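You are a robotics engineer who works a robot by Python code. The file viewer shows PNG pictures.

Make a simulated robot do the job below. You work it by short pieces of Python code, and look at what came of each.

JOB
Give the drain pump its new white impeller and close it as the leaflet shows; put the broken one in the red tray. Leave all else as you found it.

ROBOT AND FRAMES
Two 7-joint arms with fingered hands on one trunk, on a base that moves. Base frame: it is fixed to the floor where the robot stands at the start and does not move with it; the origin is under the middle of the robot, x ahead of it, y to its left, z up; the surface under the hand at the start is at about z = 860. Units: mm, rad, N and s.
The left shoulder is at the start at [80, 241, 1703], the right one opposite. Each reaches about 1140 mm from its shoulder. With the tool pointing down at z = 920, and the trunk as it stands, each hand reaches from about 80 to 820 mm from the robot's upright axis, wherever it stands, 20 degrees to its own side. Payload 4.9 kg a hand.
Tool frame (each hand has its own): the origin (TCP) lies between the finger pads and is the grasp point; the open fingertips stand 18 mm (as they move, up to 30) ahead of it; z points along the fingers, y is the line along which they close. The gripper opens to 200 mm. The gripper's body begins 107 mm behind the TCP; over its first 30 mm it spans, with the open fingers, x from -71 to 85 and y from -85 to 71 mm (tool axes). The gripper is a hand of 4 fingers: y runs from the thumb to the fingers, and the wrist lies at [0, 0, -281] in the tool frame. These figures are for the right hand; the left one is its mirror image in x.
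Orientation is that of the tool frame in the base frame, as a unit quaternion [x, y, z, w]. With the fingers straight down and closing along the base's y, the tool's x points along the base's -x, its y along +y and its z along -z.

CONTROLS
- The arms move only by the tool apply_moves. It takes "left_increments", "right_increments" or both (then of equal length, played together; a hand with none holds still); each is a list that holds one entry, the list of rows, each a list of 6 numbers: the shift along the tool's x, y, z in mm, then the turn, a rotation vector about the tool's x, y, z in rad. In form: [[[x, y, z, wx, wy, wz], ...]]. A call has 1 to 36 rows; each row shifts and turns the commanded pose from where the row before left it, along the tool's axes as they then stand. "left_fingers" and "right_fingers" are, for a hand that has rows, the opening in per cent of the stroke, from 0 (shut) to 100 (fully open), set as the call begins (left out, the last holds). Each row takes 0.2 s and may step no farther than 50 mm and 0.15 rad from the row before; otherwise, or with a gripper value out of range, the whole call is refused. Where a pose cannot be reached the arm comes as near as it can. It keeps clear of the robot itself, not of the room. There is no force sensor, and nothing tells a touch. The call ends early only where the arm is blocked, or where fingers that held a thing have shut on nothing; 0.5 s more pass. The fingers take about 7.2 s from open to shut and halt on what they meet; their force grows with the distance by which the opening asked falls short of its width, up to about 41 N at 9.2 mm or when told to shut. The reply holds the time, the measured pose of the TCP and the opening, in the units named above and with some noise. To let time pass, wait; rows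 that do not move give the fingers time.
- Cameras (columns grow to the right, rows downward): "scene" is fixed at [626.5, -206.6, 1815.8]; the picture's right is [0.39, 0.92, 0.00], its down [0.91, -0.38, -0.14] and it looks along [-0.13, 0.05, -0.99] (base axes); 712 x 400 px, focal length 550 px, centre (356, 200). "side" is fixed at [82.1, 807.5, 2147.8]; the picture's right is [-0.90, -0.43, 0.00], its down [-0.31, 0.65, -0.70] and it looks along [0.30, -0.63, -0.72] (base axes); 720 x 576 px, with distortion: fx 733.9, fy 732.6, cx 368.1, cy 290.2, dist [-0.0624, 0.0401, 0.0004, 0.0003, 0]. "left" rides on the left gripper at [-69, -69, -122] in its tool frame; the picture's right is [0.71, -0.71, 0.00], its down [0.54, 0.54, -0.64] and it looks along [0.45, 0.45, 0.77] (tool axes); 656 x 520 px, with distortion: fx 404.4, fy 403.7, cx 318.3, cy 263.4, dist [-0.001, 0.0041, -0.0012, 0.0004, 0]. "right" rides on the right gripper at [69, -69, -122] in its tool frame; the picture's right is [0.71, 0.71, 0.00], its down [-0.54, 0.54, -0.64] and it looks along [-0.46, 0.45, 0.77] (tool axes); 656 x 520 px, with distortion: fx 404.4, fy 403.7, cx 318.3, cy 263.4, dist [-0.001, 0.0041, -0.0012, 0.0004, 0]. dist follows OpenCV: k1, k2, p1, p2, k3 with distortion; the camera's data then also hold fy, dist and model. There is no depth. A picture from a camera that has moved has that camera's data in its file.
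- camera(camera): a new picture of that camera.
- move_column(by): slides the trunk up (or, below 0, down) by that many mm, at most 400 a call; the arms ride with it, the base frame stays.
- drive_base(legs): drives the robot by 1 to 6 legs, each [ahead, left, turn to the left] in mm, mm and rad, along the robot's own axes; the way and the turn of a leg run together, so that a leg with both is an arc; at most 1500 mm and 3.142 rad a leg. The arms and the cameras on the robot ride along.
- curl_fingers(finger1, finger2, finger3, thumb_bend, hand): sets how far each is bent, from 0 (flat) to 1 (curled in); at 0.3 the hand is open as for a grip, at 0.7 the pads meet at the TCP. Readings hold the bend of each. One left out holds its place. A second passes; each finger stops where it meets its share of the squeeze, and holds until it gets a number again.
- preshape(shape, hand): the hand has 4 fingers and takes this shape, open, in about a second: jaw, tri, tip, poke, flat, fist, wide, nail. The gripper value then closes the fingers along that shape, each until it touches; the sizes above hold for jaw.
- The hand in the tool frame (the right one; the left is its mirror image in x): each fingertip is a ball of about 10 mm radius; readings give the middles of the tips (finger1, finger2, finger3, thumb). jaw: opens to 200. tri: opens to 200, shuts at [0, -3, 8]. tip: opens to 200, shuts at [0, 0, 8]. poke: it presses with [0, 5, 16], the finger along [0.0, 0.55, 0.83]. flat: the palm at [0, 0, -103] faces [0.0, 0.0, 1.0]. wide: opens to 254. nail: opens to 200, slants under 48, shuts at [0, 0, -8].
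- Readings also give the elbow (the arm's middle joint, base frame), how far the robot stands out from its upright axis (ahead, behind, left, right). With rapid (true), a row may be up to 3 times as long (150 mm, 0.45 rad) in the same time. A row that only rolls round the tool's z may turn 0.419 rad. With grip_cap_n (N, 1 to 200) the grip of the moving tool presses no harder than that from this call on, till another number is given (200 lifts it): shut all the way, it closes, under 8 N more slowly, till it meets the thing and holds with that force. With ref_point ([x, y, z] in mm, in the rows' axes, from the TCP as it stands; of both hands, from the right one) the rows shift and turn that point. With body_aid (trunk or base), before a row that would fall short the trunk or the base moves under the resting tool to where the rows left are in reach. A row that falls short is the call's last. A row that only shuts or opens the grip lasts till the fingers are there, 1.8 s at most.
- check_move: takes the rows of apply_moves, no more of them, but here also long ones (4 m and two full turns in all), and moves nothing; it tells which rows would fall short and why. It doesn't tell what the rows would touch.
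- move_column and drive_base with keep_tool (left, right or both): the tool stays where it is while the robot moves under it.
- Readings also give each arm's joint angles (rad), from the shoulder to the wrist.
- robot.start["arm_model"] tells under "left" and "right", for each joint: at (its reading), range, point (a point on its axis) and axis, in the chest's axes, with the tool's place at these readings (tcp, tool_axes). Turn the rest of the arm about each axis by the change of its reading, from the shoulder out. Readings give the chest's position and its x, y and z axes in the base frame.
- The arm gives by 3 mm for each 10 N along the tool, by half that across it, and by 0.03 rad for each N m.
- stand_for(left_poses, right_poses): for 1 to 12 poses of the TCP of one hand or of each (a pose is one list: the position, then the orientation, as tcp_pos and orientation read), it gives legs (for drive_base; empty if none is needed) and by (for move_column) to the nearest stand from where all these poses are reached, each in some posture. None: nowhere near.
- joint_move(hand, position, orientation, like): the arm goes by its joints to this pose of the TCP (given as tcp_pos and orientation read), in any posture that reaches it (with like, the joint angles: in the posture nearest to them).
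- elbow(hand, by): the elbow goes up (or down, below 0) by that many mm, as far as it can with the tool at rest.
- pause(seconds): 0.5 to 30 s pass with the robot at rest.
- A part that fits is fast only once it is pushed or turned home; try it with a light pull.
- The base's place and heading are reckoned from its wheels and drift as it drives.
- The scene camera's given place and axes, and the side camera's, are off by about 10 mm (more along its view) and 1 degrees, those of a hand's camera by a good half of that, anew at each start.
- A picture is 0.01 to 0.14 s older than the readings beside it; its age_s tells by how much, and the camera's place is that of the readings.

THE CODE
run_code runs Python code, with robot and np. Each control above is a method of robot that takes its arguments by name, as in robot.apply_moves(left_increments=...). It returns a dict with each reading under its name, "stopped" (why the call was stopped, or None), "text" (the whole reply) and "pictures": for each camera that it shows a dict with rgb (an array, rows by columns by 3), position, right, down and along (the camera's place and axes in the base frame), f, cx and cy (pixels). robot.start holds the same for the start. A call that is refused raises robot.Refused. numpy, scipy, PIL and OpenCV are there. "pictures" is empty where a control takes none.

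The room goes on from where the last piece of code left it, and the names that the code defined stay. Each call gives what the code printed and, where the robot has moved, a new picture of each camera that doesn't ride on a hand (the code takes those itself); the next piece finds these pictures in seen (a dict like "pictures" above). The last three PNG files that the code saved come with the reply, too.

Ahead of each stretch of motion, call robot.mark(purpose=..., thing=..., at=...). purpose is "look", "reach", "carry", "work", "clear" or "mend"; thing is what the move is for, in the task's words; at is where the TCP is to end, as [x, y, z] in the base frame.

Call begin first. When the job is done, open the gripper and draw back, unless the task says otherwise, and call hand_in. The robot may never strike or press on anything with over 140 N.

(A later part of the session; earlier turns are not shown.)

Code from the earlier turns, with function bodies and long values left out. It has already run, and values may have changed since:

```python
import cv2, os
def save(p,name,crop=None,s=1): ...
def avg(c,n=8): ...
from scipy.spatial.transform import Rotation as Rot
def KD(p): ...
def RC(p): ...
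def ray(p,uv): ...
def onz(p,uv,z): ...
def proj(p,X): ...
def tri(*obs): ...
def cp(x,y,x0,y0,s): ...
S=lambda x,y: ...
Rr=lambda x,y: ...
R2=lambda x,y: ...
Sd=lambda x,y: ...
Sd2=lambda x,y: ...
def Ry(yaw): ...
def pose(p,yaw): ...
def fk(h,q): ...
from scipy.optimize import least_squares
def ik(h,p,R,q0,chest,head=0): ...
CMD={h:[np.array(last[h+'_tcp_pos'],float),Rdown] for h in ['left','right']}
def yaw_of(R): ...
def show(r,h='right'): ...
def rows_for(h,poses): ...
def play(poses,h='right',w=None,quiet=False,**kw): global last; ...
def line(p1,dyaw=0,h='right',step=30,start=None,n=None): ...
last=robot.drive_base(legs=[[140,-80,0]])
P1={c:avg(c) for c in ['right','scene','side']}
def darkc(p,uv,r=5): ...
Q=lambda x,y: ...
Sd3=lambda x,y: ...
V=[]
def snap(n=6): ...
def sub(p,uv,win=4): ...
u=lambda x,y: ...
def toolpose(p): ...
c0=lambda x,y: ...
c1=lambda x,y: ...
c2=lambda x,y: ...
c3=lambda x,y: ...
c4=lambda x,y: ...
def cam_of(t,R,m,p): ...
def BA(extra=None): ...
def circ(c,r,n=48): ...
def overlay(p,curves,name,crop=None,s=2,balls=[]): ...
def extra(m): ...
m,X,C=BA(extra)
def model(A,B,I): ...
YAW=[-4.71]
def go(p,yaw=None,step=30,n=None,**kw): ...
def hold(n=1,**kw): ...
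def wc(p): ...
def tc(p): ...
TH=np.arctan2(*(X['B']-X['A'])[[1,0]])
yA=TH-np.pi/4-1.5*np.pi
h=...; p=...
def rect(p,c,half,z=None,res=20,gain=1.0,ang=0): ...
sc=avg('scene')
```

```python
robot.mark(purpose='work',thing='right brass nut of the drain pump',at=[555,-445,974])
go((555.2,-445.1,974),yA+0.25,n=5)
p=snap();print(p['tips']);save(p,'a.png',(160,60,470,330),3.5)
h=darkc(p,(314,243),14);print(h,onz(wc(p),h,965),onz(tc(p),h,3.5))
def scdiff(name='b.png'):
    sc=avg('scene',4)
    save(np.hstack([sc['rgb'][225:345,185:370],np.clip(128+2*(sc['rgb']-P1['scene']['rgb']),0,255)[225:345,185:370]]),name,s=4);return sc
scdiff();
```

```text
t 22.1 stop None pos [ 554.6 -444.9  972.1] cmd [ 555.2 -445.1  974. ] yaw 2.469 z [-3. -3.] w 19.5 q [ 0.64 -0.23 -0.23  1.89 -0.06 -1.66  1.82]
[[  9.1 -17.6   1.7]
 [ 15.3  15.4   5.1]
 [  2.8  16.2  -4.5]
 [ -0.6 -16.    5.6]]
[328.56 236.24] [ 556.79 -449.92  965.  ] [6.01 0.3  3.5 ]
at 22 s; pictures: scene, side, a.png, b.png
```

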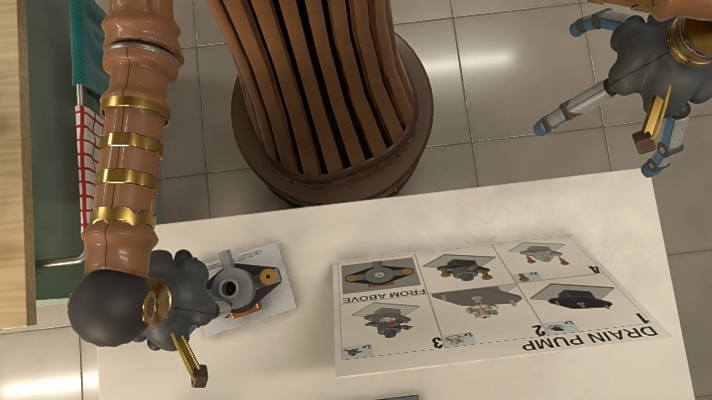

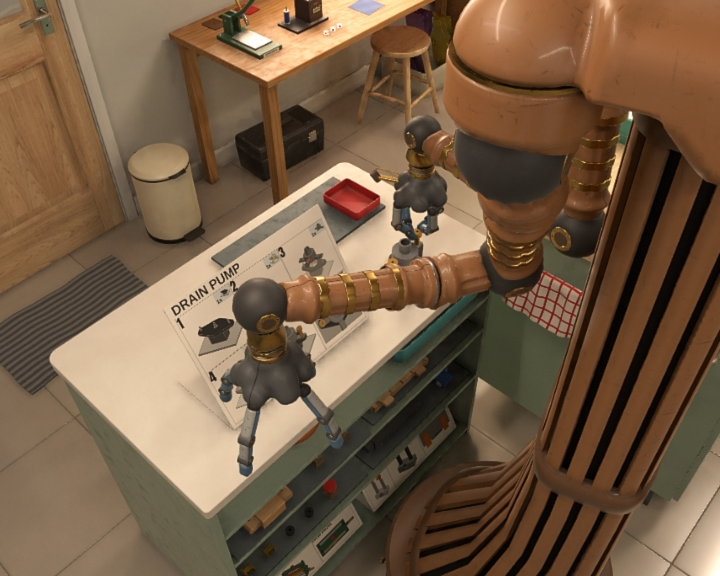

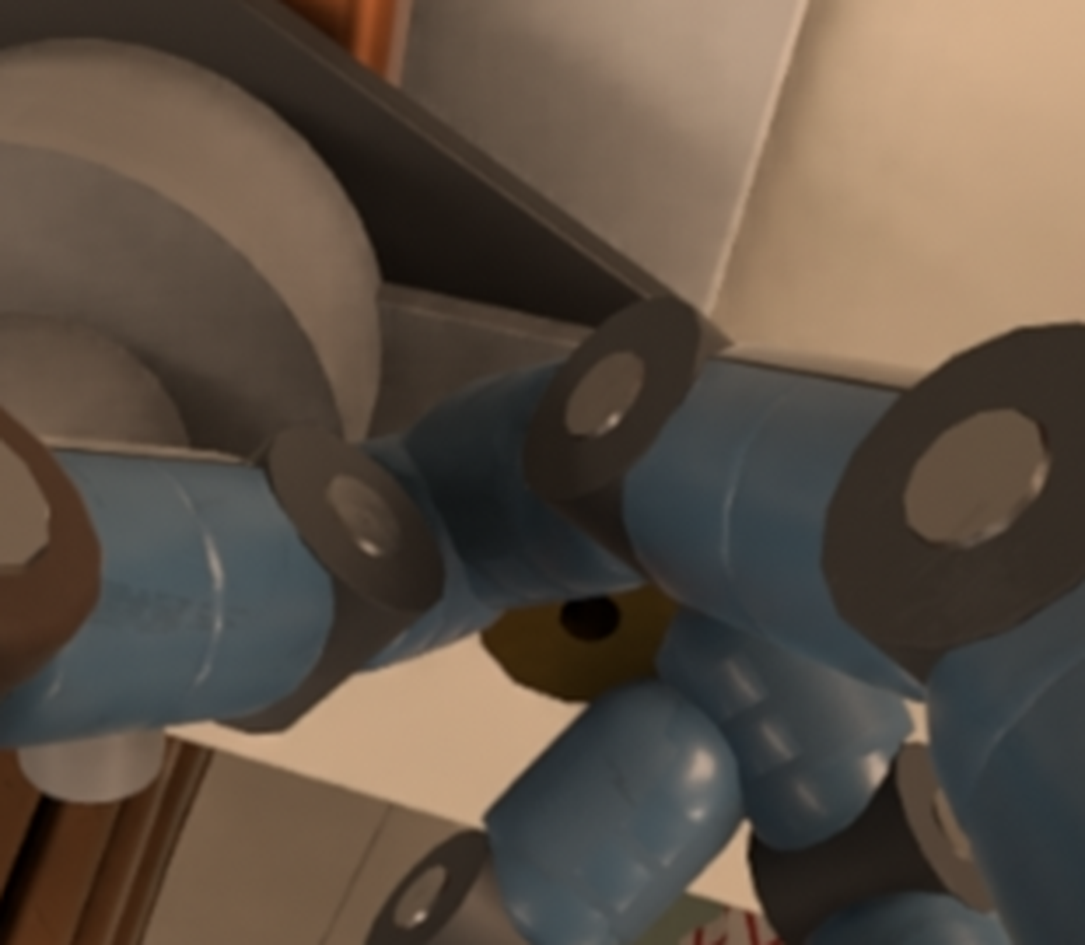

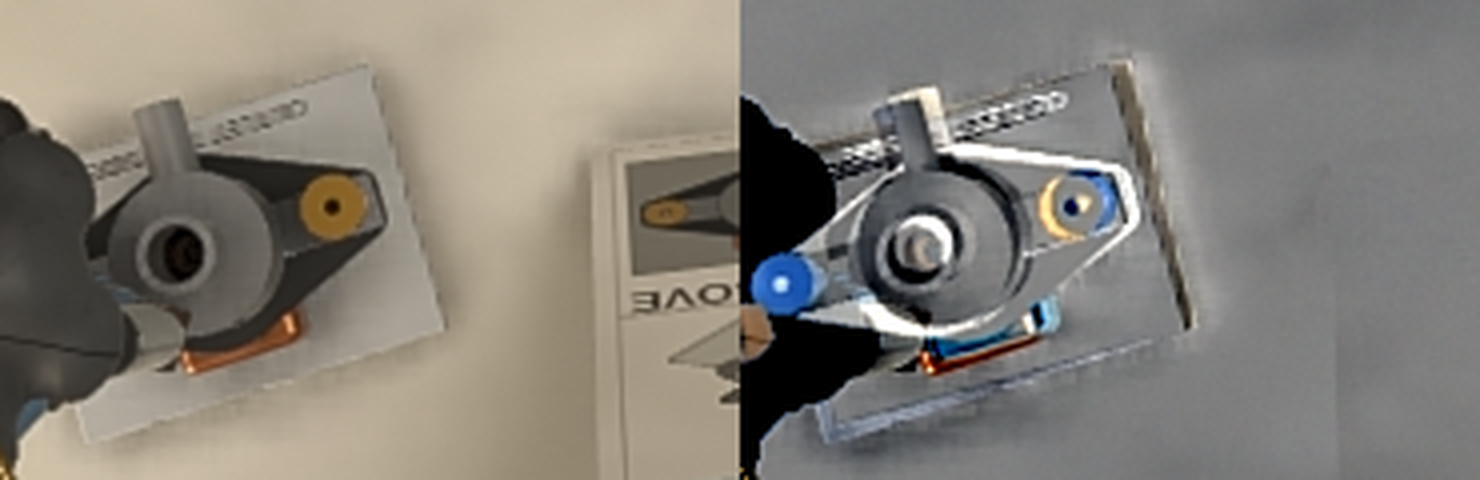

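```python
robot.mark(purpose='mend',thing='right brass nut of the drain pump',at=[557,-449,970])
go((556.5,-448,970),n=3)
go((557,-449,970),yA+0.04,w=40,n=6)
p=snap();print(p['tips']);save(p,'a.png',None,1.6)
sc=scdiff()
h=darkc(p,(314,243),14);print(h,onz(wc(p),h,965),onz(tc(p),h,5))
print(darkc(P1['scene'],(270,275),4),darkc(sc,(268,276),4))
```

```text
t 23.0 stop None pos [ 556.6 -451.5  976.1] cmd [ 556.5 -448.   970. ] yaw 2.469 z [ 1. -3.] w 20.4 q [ 0.65 -0.22 -0.22  1.89 -0.05 -1.67  1.81]
t 25.2 stop None pos [ 557.1 -448.1  970.4] cmd [ 557. -449.  970.] yaw 2.259 z [-3.  4.] w 39.2 q [ 0.68 -0.23 -0.24  1.88 -0.05 -1.66  2.01]
[[ 30.2   0.1   7.9]
 [ -0.2  28.6   7.9]
 [-29.8   0.5   8.1]
 [ -0.3 -30.5   8.1]]
[318.78 240.47] [ 557.02 -450.26  965.  ] [ 1.28 -0.04  5.  ]
[269.96 275.39] [266.54 276.29]
at 25 s; pictures: scene, side, a.png, b.png
```

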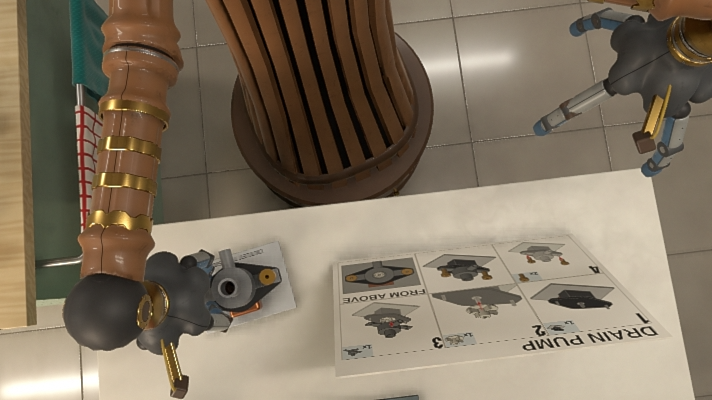

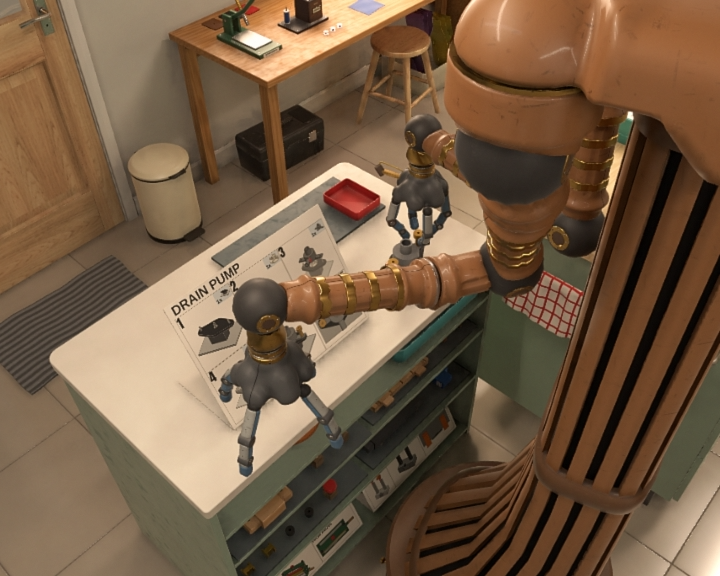

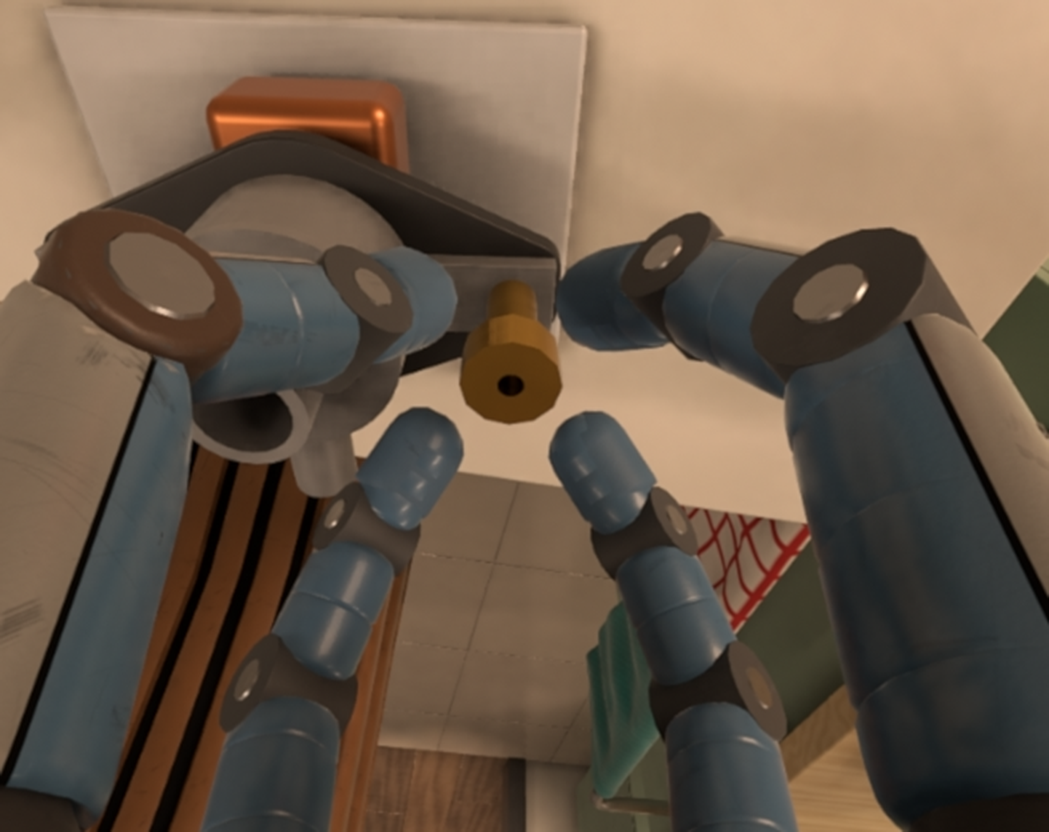

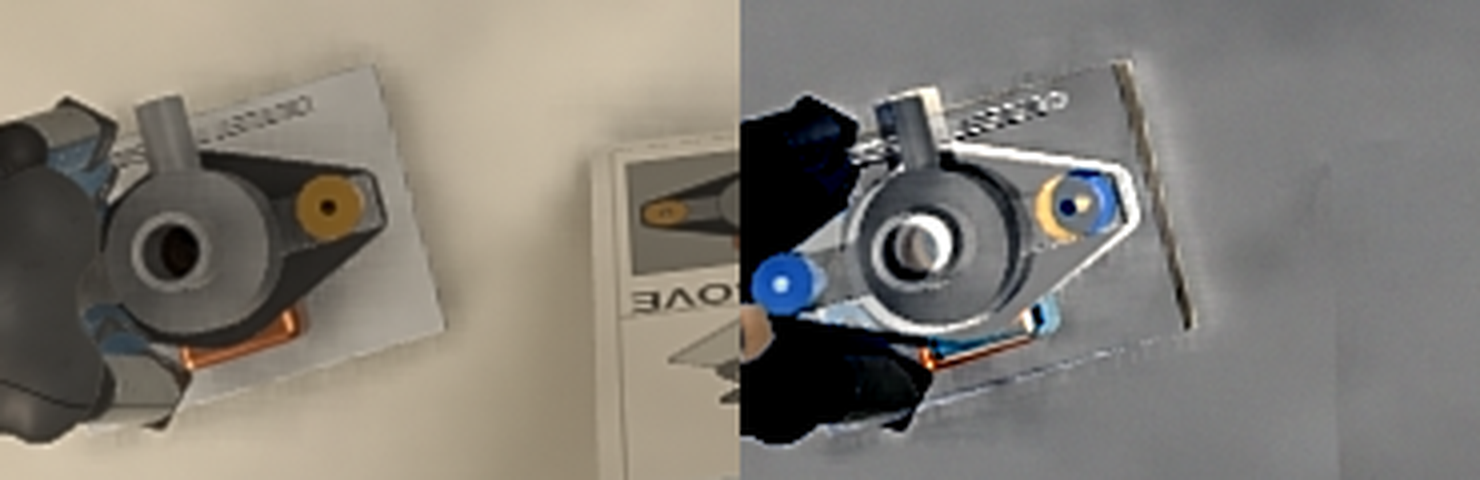

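```python
robot.mark(purpose='work',thing='right brass nut of the drain pump',at=[557,-450,966])
y0=yA+0.025
go((557.1,-450.3,965.5),y0,n=3)
hold(w=0,grip_cap_n=200)
def nb():
    s=robot.camera(camera='scene')['pictures']['scene'];return darkc(s,(266.5,276.3),4)
b00=nb();ims=[]
def st():
    p=snap(3);R=Rot.from_matrix(toolpose(p)[1]);print('  lag',(R*CMD['right'][1].inv()).as_rotvec()*1000,toolpose(p)[0]-CMD['right'][0],p['tips'].ravel(),'B',nb()-b00)
    ims.append(rect(wc(p),(557,-450,965),17,res=11,gain=1.8));return p
st()
for k in (1,2,3):
    go((557.1,-450.3,965.0),y0+0.25*k,n=3);p=st()
    if np.linalg.norm(nb()-b00)>2 or abs(p['tips'][0][1])>8: break
save(np.hstack(ims),'a.png');save(p,'b.png',(160,60,470,330),3.5)
```

```text
t 26.3 stop None pos [ 558.1 -451.1  964.6] cmd [ 557.1 -450.3  965.5] yaw 2.244 z [-5.  4.] w 39.2 q [ 0.68 -0.22 -0.24  1.86 -0.05 -1.65  2.03]
t 27.9 stop None pos [ 558.1 -451.1  964.3] cmd [ 557.1 -450.3  965.5] yaw 2.244 z [-5.  4.] w 16.7 q [ 0.68 -0.22 -0.24  1.86 -0.05 -1.65  2.03]
  lag [4.4  4.98 1.87] [ 1.1  -0.77 -0.91] [ 16.7   0.1   8.5  -0.1  17.5   6.9 -19.    1.4   7.8  -0.3 -17.1   7.5] B [-0.   -0.02]
t 29.0 stop None pos [ 558.2 -451.2  964.3] cmd [ 557.1 -450.3  965. ] yaw 2.491 z [-1.  3.] w 16.7 q [ 0.64 -0.22 -0.21  1.86 -0.04 -1.64  1.78]
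  lag [2.48 0.94 0.29] [ 0.92 -1.06 -0.69] [ 17.9   0.2   8.1  -0.7  17.4   7.4 -18.2  -1.1   8.1  -0.3 -17.1   7.5] B [-0.    0.02]
t 29.9 stop None pos [ 557.9 -451.   964.4] cmd [ 557.1 -450.3  965. ] yaw 2.741 z [-4.  3.] w 16.7 q [ 0.6  -0.22 -0.18  1.86 -0.04 -1.65  1.55]
  lag [ 2.74  3.46 -0.22] [ 0.66 -0.68 -1.45] [ 16.5  -0.3   8.   -0.2  18.    6.9 -18.1  -0.2   8.2  -0.3 -17.1   7.5] B [-0.01  0.04]
t 30.9 stop None pos [ 557.8 -450.9  964.3] cmd [ 557.1 -450.3  965. ] yaw 2.991 z [0. 6.] w 16.7 q [ 0.57 -0.22 -0.15  1.86 -0.03 -1.64  1.3 ]
  lag [5.97 0.3  0.47] [ 0.36 -0.44 -1.13] [ 16.5  -0.3   8.   -0.2  18.    6.9 -18.1  -0.2   8.2  -0.3 -17.1   7.5] B [0.   0.01]
at 31 s; pictures: scene, side, a.png, b.png
```

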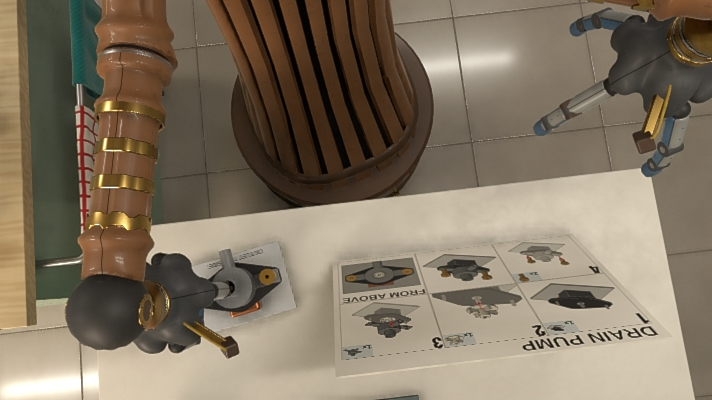

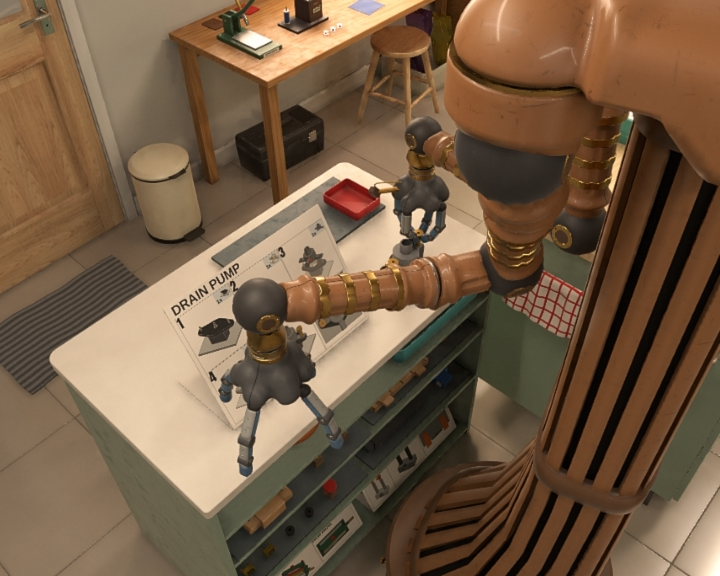

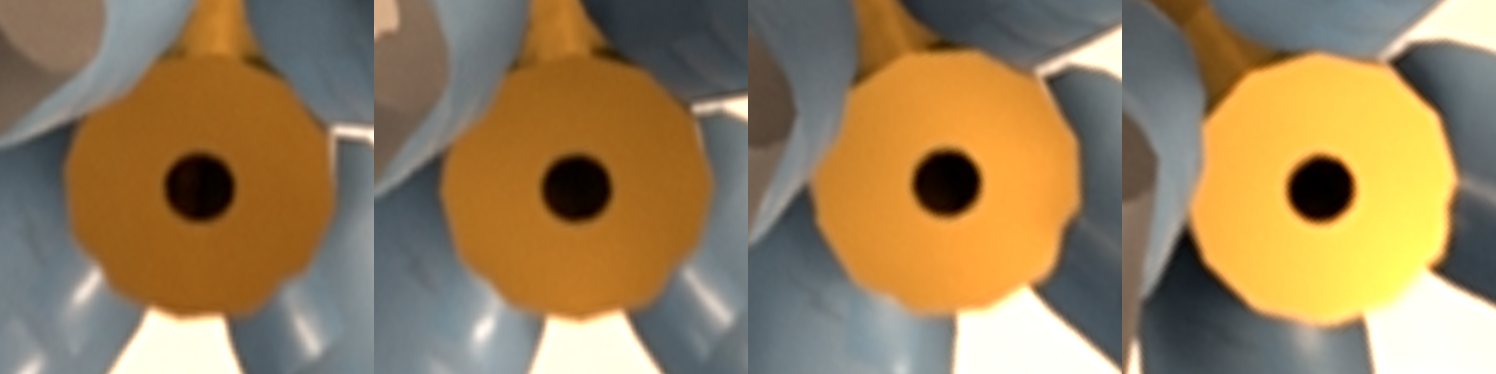

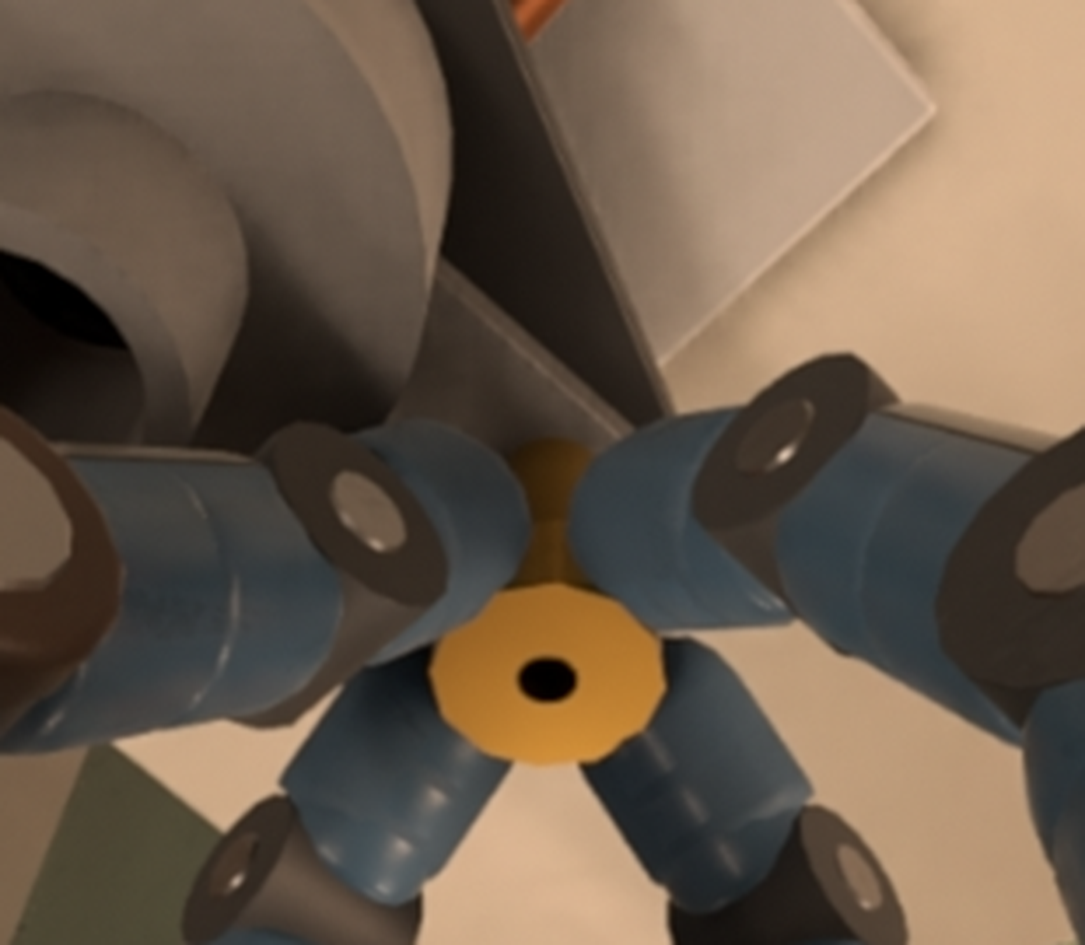

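```python
for p in V[-4:]:
    h=darkc(p,(316,253),14);print(h,onz(wc(p),h,965),onz(tc(p),h,0))
def spin(p1,dy,rate=0.25,**kw):
    n=int(np.ceil(abs(dy)/rate));return go(p1,YAW[0]+dy,n=n,**kw)
def st():
    p=snap(3);t,R=toolpose(p);R=Rot.from_matrix(R);h=darkc(p,(316,253),14)
    print('  lag',(R*CMD['right'][1].inv()).as_rotvec()*1000,t-CMD['right'][0],p['tips'].ravel(),'B',nb()-b00,'hole',h,onz(wc(p),h,t[2]+0.7));return p
try:
    spin((556.9,-450.3,965.8),1.57)
except robot.Refused as e:
    print(e);YAW[0]-=1.57;spin((556.9,-450.3,965.8),1.57,rate=0.145)
p=st();save(p,'a.png',(160,60,470,330),3.5)
```

```text
[316.92 253.64] [ 557.03 -451.17  965.  ] [-0.87  1.21  0.  ]
[316.05 253.85] [ 556.99 -451.42  965.  ] [-1.18  1.05 -0.  ]
[316.09 253.57] [ 557.47 -451.04  965.  ] [-1.07  0.97  0.  ]
[315.93 253.73] [ 556.89 -451.01  965.  ] [-1.17  0.98  0.  ]
t 32.7 stop None pos [ 559.1 -449.5  966. ] cmd [ 556.9 -450.3  965.8] yaw -1.742 z [-11.  17.] w 16.5 q [ 0.39 -0.21 -0.01  1.86  0.01 -1.67 -0.21]
  lag [ 17.11  11.38 -19.07] [3.05 0.76 0.69] [ 15.6   3.3   8.3  -2.7  18.    6.9 -18.1  -3.4   7.9  -0.3 -17.1   7.5] B [-0.07  2.46] hole [313.73 252.87] [ 559.51 -450.55  967.19]
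at 33 s; pictures: scene, side, a.png
```

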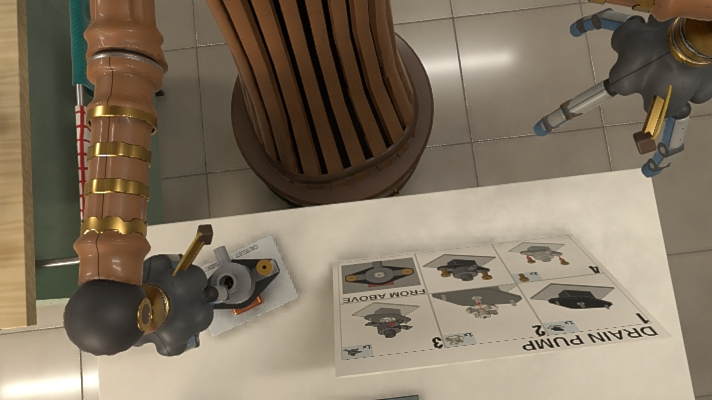

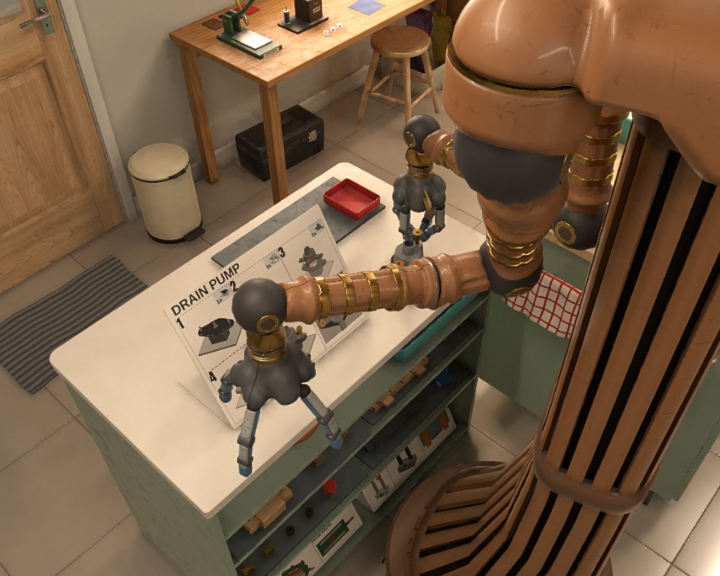

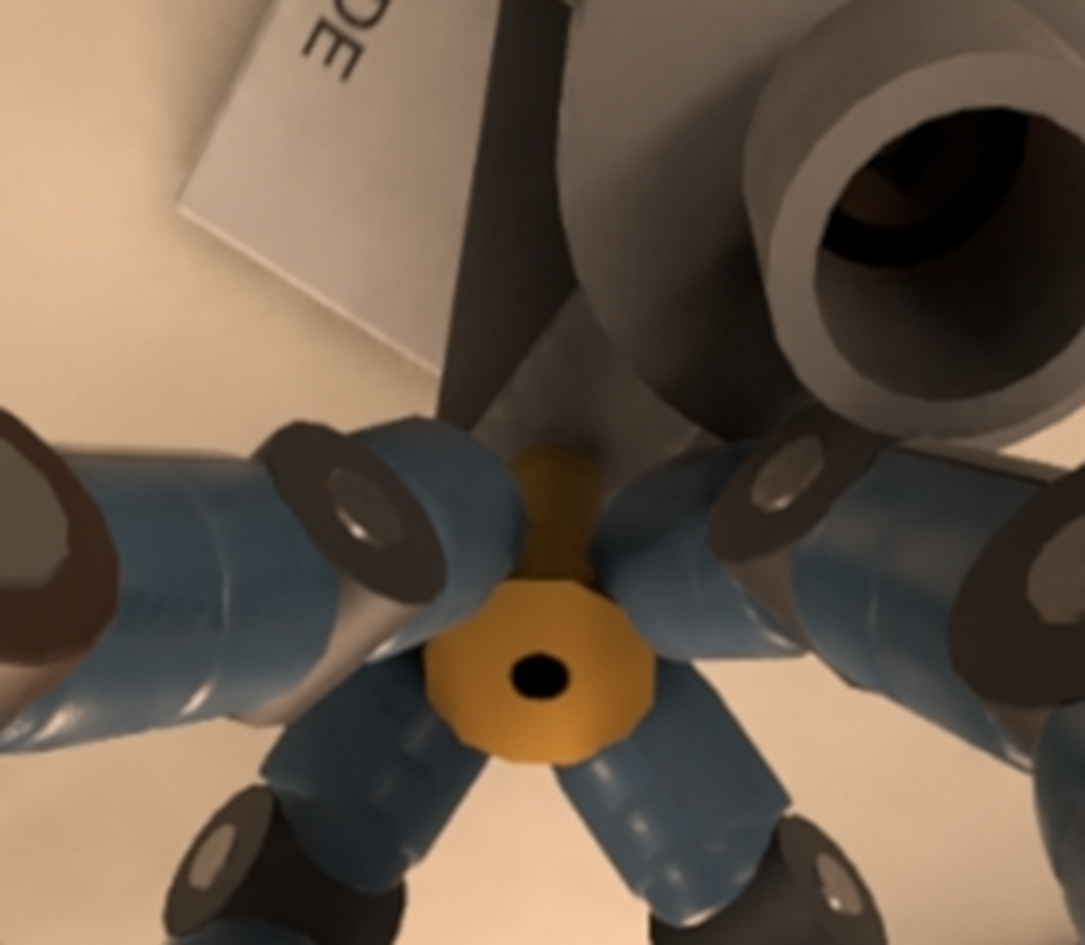

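```python
sc2=scdiff('b.png')
p=snap(8);w=wc(p);save(p,'a.png',None,2)
k=lambda x,y:cp(x,y,160,60,3.5)
print('corner1',onz(w,k(179,208),867.7))
print('B',darkc(sc2,(263,267),4))
def scw(uv,z): return onz(sc2,uv,z)+(X['B']-onz(sc2,(269.96,275.39),964.5))
print(scw(darkc(sc2,(263,267),4),964.5),scw((266.54,276.29),964.5))
save(np.clip(1.7*np.hstack([p['rgb'][170:290,270:360] for p in (V[-6],V[-3],V[-1])]),0,255),'c.png',s=5.5)
print(last['text'])
```

```text
corner1 [ 504.54 -471.54  867.7 ]
B [263.78 266.73]
[ 555.42 -331.46  964.25] [ 570.62 -332.89  964.25]
time_s: 32.7
left_tcp_pos: [540.8, 225.3, 1089.1]
left_orientation: [-0.001, 1.0, 0.0, 0.0]
left_gripper_width: 199.9
left_shape: jaw
left_bend: [0.3, 0.3, 0.3, 0.3]
left_fingertips: [[-109.3, 0.4, 7.4], [0.1, 109.8, 8.2], [109.6, -0.3, 8.5], [0.0, -109.1, 7.7]]
left_joint angles: [-1.592, 0.593, 2.227, 2.204, -0.471, -1.787, 0.735]
left_elbow: [249.6, -67.5, 1319.7]
right_tcp_pos: [559.1, -449.5, 966.0]
right_orientation: [0.765, 0.644, 0.001, -0.01]
right_gripper_width: 16.5
right_shape: jaw
right_bend: [0.68, 0.67, 0.67, 0.67]
right_fingertips: [[15.6, 3.3, 8.3], [-2.7, 18.0, 6.9], [-18.1, -3.4, 7.9], [-0.3, -17.1, 7.5]]
right_joint angles: [0.394, -0.206, -0.014, 1.857, 0.01, -1.665, -0.208]
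right_elbow: [174.1, -302.3, 1255.6]
right joints allow a turn about the tool's z of: [3.316, -2.967]
trunk travel left (down, up): [-721.0, 119.0]
robot x, y, heading: [140.8, -82.9, -0.001]
stands out: [521.0, 300.0, 424.0, 446.0]
chest position: [145.7, -79.0, 1703.1]
chest axes: [[1.0, 0.0013, -0.0027], [-0.0013, 1.0, 0.0004], [0.0027, -0.0004, 1.0]]
at 33 s; pictures: b.png, a.png, c.png
```

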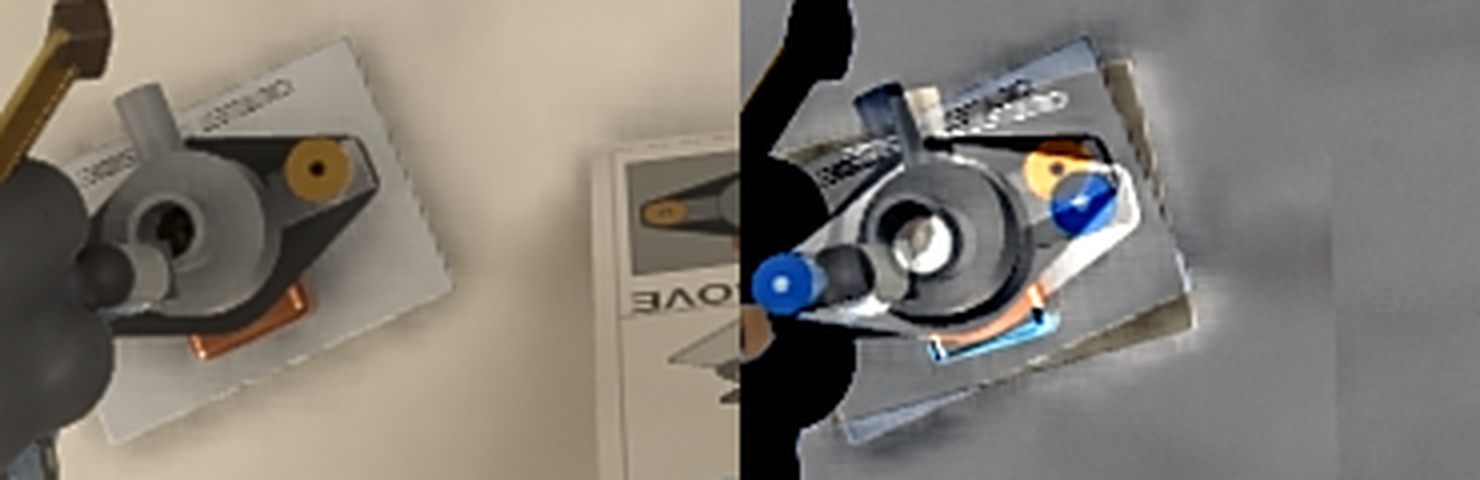

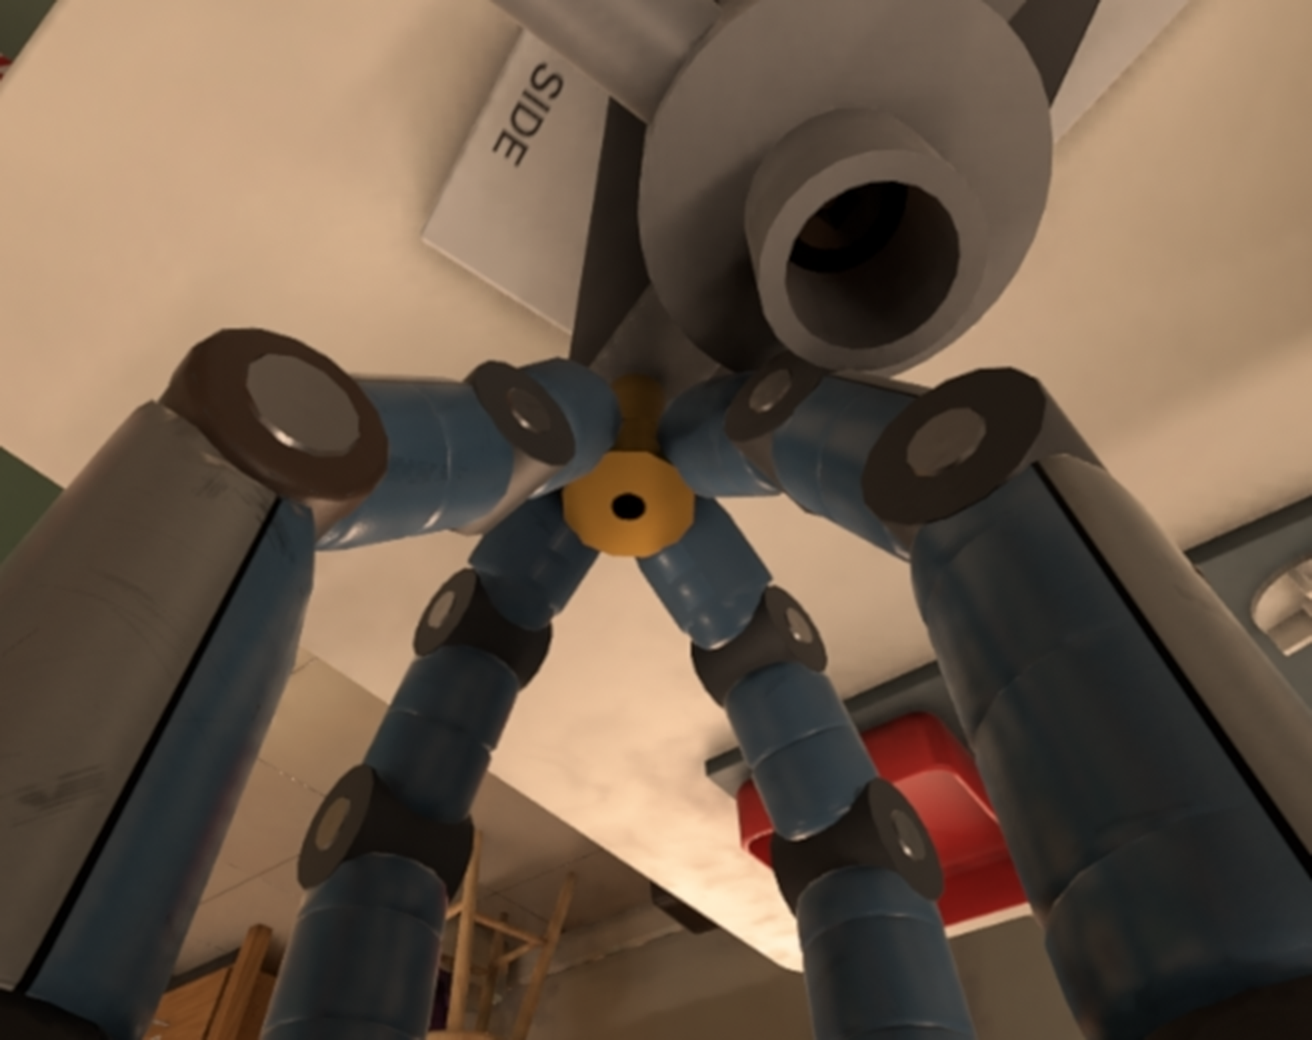

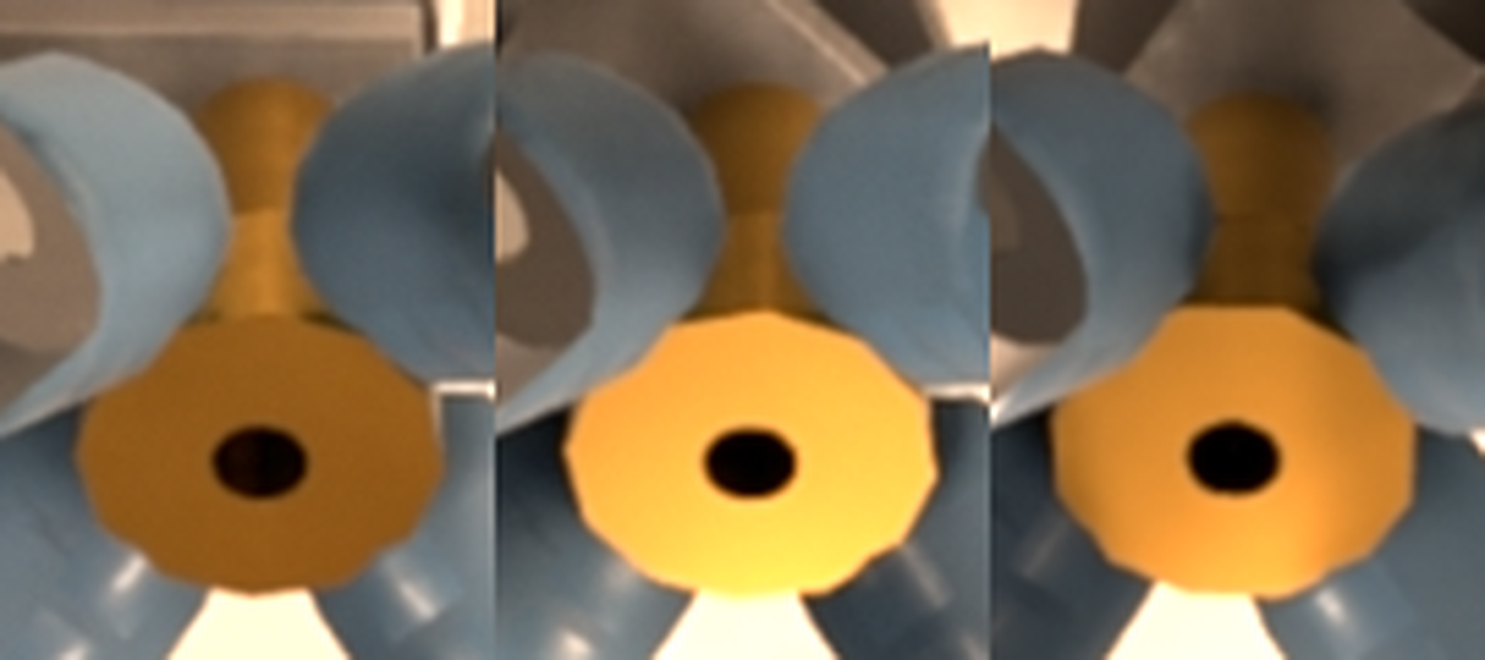

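```python
ct=tc(V[-1])
def knuckle(obs):
    def pts(x):
        r,z,w=x;return [(r,-w,z),(w,r,z),(-r,-w,z),(w,-r,z)]
    s=least_squares(lambda x:(proj(ct,pts(x))-np.array(obs)).ravel(),[30,-15,10]);return s.x,s.fun
print(knuckle([k(770,440),k(858,866),k(232,870),k(368,510)]))
k2=lambda x,y:cp(x,y,0,0,2)
print(knuckle([k2(947,442),k2(902,828),k2(335,825),k2(302,402)]))
# edge fitting
from scipy.ndimage import map_coordinates,gaussian_filter
def edgepts(p,curve,rng=3,thr=3,mask=None):
    im=p.setdefault('sm',[gaussian_filter(p['rgb'][...,c].astype(float),0.6) for c in range(3)])
    q=proj(p,curve);t=np.gradient(q,axis=0);t/=np.linalg.norm(t,axis=1)[:,None]+1e-9;n=np.c_[-t[:,1],t[:,0]]
    s=np.arange(-rng,rng+.01,0.1);xy=q[:,None,:]+s[None,:,None]*n[:,None,:]
    g=np.sqrt(sum(np.gradient(map_coordinates(c,[xy[...,1],xy[...,0]],order=3,mode='nearest'),0.1,axis=1)**2 for c in im))
    j=g.argmax(1);e=xy[np.arange(len(q)),j]
    ok=(g.max(1)>thr)&(j>1)&(j<len(s)-2)&(q[:,0]>3)&(q[:,0]<p['rgb'].shape[1]-4)&(q[:,1]>3)&(q[:,1]<p['rgb'].shape[0]-4)
    if mask is not None: ok&=mask(e)
    return e,n,ok
def fit(cams,modelf,x0,sig,rngs=(5,3,2,1.5),mask=None,thr=3):
    if isinstance(cams,dict): cams=[cams]
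    x=np.array(x0,float)
    for rg in rngs:
        E=[[edgepts(p,c,rg,thr,mask) for c in modelf(x)] for p in cams]
        def f(x):
            M=modelf(x);return np.concatenate([((proj(p,c)-e)*n).sum(1)[ok]/0.3 for p,Ep in zip(cams,E) for c,(e,n,ok) in zip(M,Ep)]+[(x-x0)/sig])
        s=least_squares(f,x,loss='cauchy',x_scale=np.array(sig,float));x=s.x
    return x,(np.abs(s.fun)<1.5).mean()
def seg(a,b,n=30): return np.linspace(a,b,n)
def pumpmodel(x):
    R=Rot.from_rotvec([x[4],x[5],0])*Rot.from_euler('z',x[3])
    L=[circ((0,0,118),11),circ((0,0,118),15),circ((0,0,93),31.5,90)]
    L+=[seg((-80,60,7.5),(80,60,7.5),50),seg((-80,-60,7.5),(80,-60,7.5),50),seg((-80,-60,7.5),(-80,60,7.5),50),seg((80,-60,7.5),(80,60,7.5),50)]
    return [R.apply(c)+x[:3] for c in L]
xp,g=fit(w,pumpmodel,[557.5,-391,860,1.60,0,0],[5,5,3,.05,.03,.03]);print(xp[:3],xp[3:]*1000,g)
overlay(w,pumpmodel(xp),'a.png',(180,0,620,300),3)
t,R=toolpose(p);print('inlet in tool',R.T@(pumpmodel(xp)[0][:-1].mean(0)-t))
w2=wc(V[-3]);x2,g=fit(w2,pumpmodel,[564,-392,860,1.455,0,0],[5,5,3,.05,.03,.03]);print(x2[:3],x2[3:]*1000,g)
t,R=toolpose(V[-3]);print('inlet in tool',R.T@(pumpmodel(x2)[0][:-1].mean(0)-t))
overlay(w2,pumpmodel(x2),'b.png',(30,0,470,300),3)
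```

```text
(array([ 34.35, -14.48,  11.3 ]), array([ -6.92,   8.98,  -1.31,   3.63,   2.09,   0.43,  -4.07, -12.36]))
(array([ 56.69, -46.6 ,   9.71]), array([ 3.22, -9.04,  4.4 ,  2.6 ,  6.53,  0.85,  4.43,  7.14]))
[ 560.26 -390.55  863.13] [1586.71    2.44  -30.46] 0.6684210526315789
inlet in tool [ 57.5  -13.39 -13.53]
[ 564.11 -391.44  860.15] [1447.81    6.19   -4.34] 0.6871165644171779
inlet in tool [ -2.71 -58.91 -13.93]
at 33 s; pictures: a.png, b.png
```

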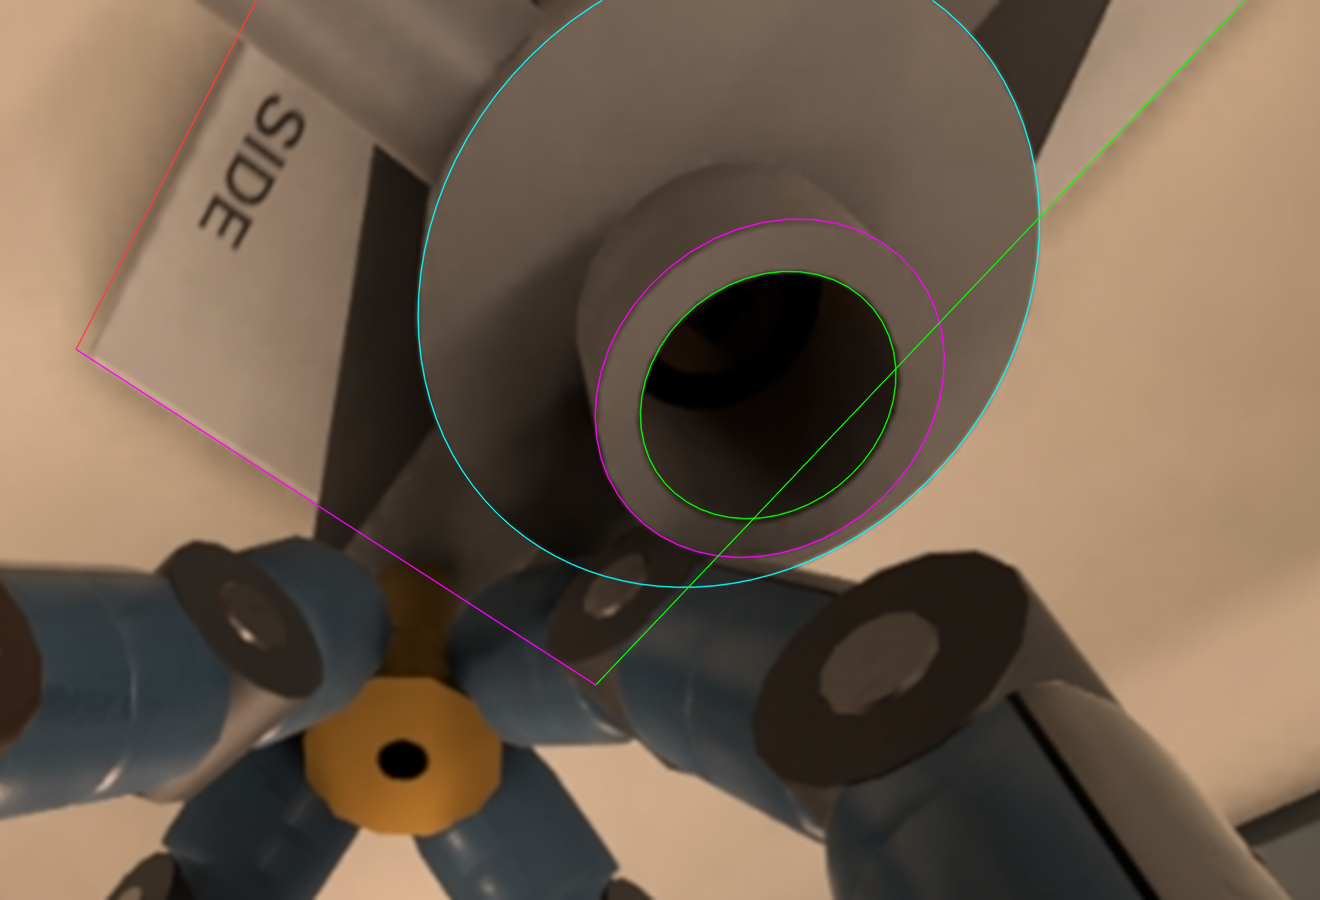

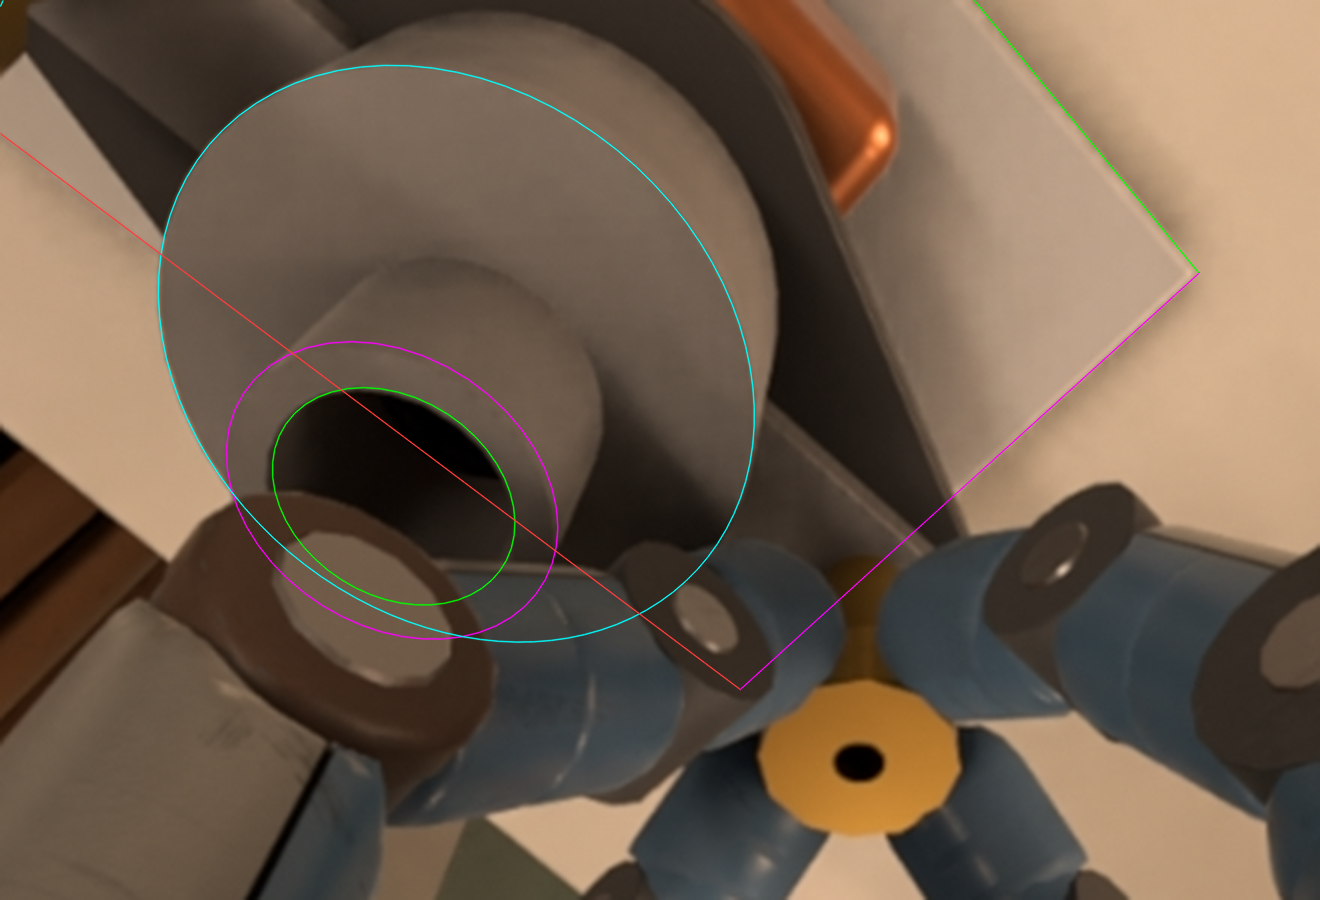

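```python
robot.mark(purpose='mend',thing='right brass nut of the drain pump',at=[561,-451,966])
go((561.0,-451.0,965.3),YAW[0]-0.3,n=5)
bb=[np.array([264,268.])]
def nb():
    s=robot.camera(camera='scene')['pictures']['scene'];a=s['rgb'].astype(float)
    mk=((a[...,0]-a[...,2]>60)&(a[...,1]>0.6*a[...,0]))[255:290,250:285]
    n_,lab,stt,cen=cv2.connectedComponentsWithStats(mk.astype(np.uint8))
    if n_<2: return np.array([np.nan]*2)
    return darkc(s,cen[1+stt[1:,4].argmax()]+[250,255],4)
p=st();save(p,'a.png',(160,60,470,330),3.5)
xp,g=fit(wc(p),pumpmodel,[560,-391,860,1.587,0,0],[5,5,3,.05,.03,.03]);print(xp[:3],xp[3:]*1000,g)
robot.mark(purpose='work',thing='right brass nut of the drain pump',at=[561,-451,968])
go((561.0,-451.0,968.0),n=3)
p=st();save(p,'b.png',(160,60,470,330),3.5)
xp,g=fit(wc(p),pumpmodel,xp,[5,5,3,.05,.03,.03]);print(xp[:3],xp[3:]*1000,g)
```

```text
t 34.2 stop None pos [ 558.9 -454.5  964.3] cmd [ 561.  -451.   965.3] yaw -2.024 z [-4.  2.] w 15.3 q [ 0.43 -0.21 -0.04  1.85 -0.01 -1.65  0.07]
  lag [ 2.58  4.04 -1.79] [-1.23 -3.64 -1.1 ] [  9.6 -18.2   3.   22.   15.9   4.   -0.5  13.9  -2.2   0.5 -13.4   6.3] B [ 1.78 -9.67] hole [332.92 260.86] [ 567.08 -456.63  964.9 ]
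[ 559.66 -387.96  861.93] [1630.07   29.68   -3.1 ] 0.6233766233766234
t 35.3 stop None pos [ 561.6 -453.6  966.6] cmd [ 561. -451.  968.] yaw -2.024 z [-6. -1.] w 15.1 q [ 0.42 -0.2  -0.04  1.86 -0.01 -1.66  0.07]
  lag [ 0.72  6.22 -2.95] [ 0.64 -2.92 -1.98] [  9.9 -20.5   2.6  22.9  14.8   3.8   1.6  13.   -2.9   0.7 -11.    4.7] B [  3.12 -10.21] hole [328.19 260.74] [ 567.26 -456.46  966.72]
[ 560.73 -389.34  859.63] [1642.36   17.79   -6.99] 0.6388888888888888
at 35 s; pictures: scene, side, a.png, b.png
```

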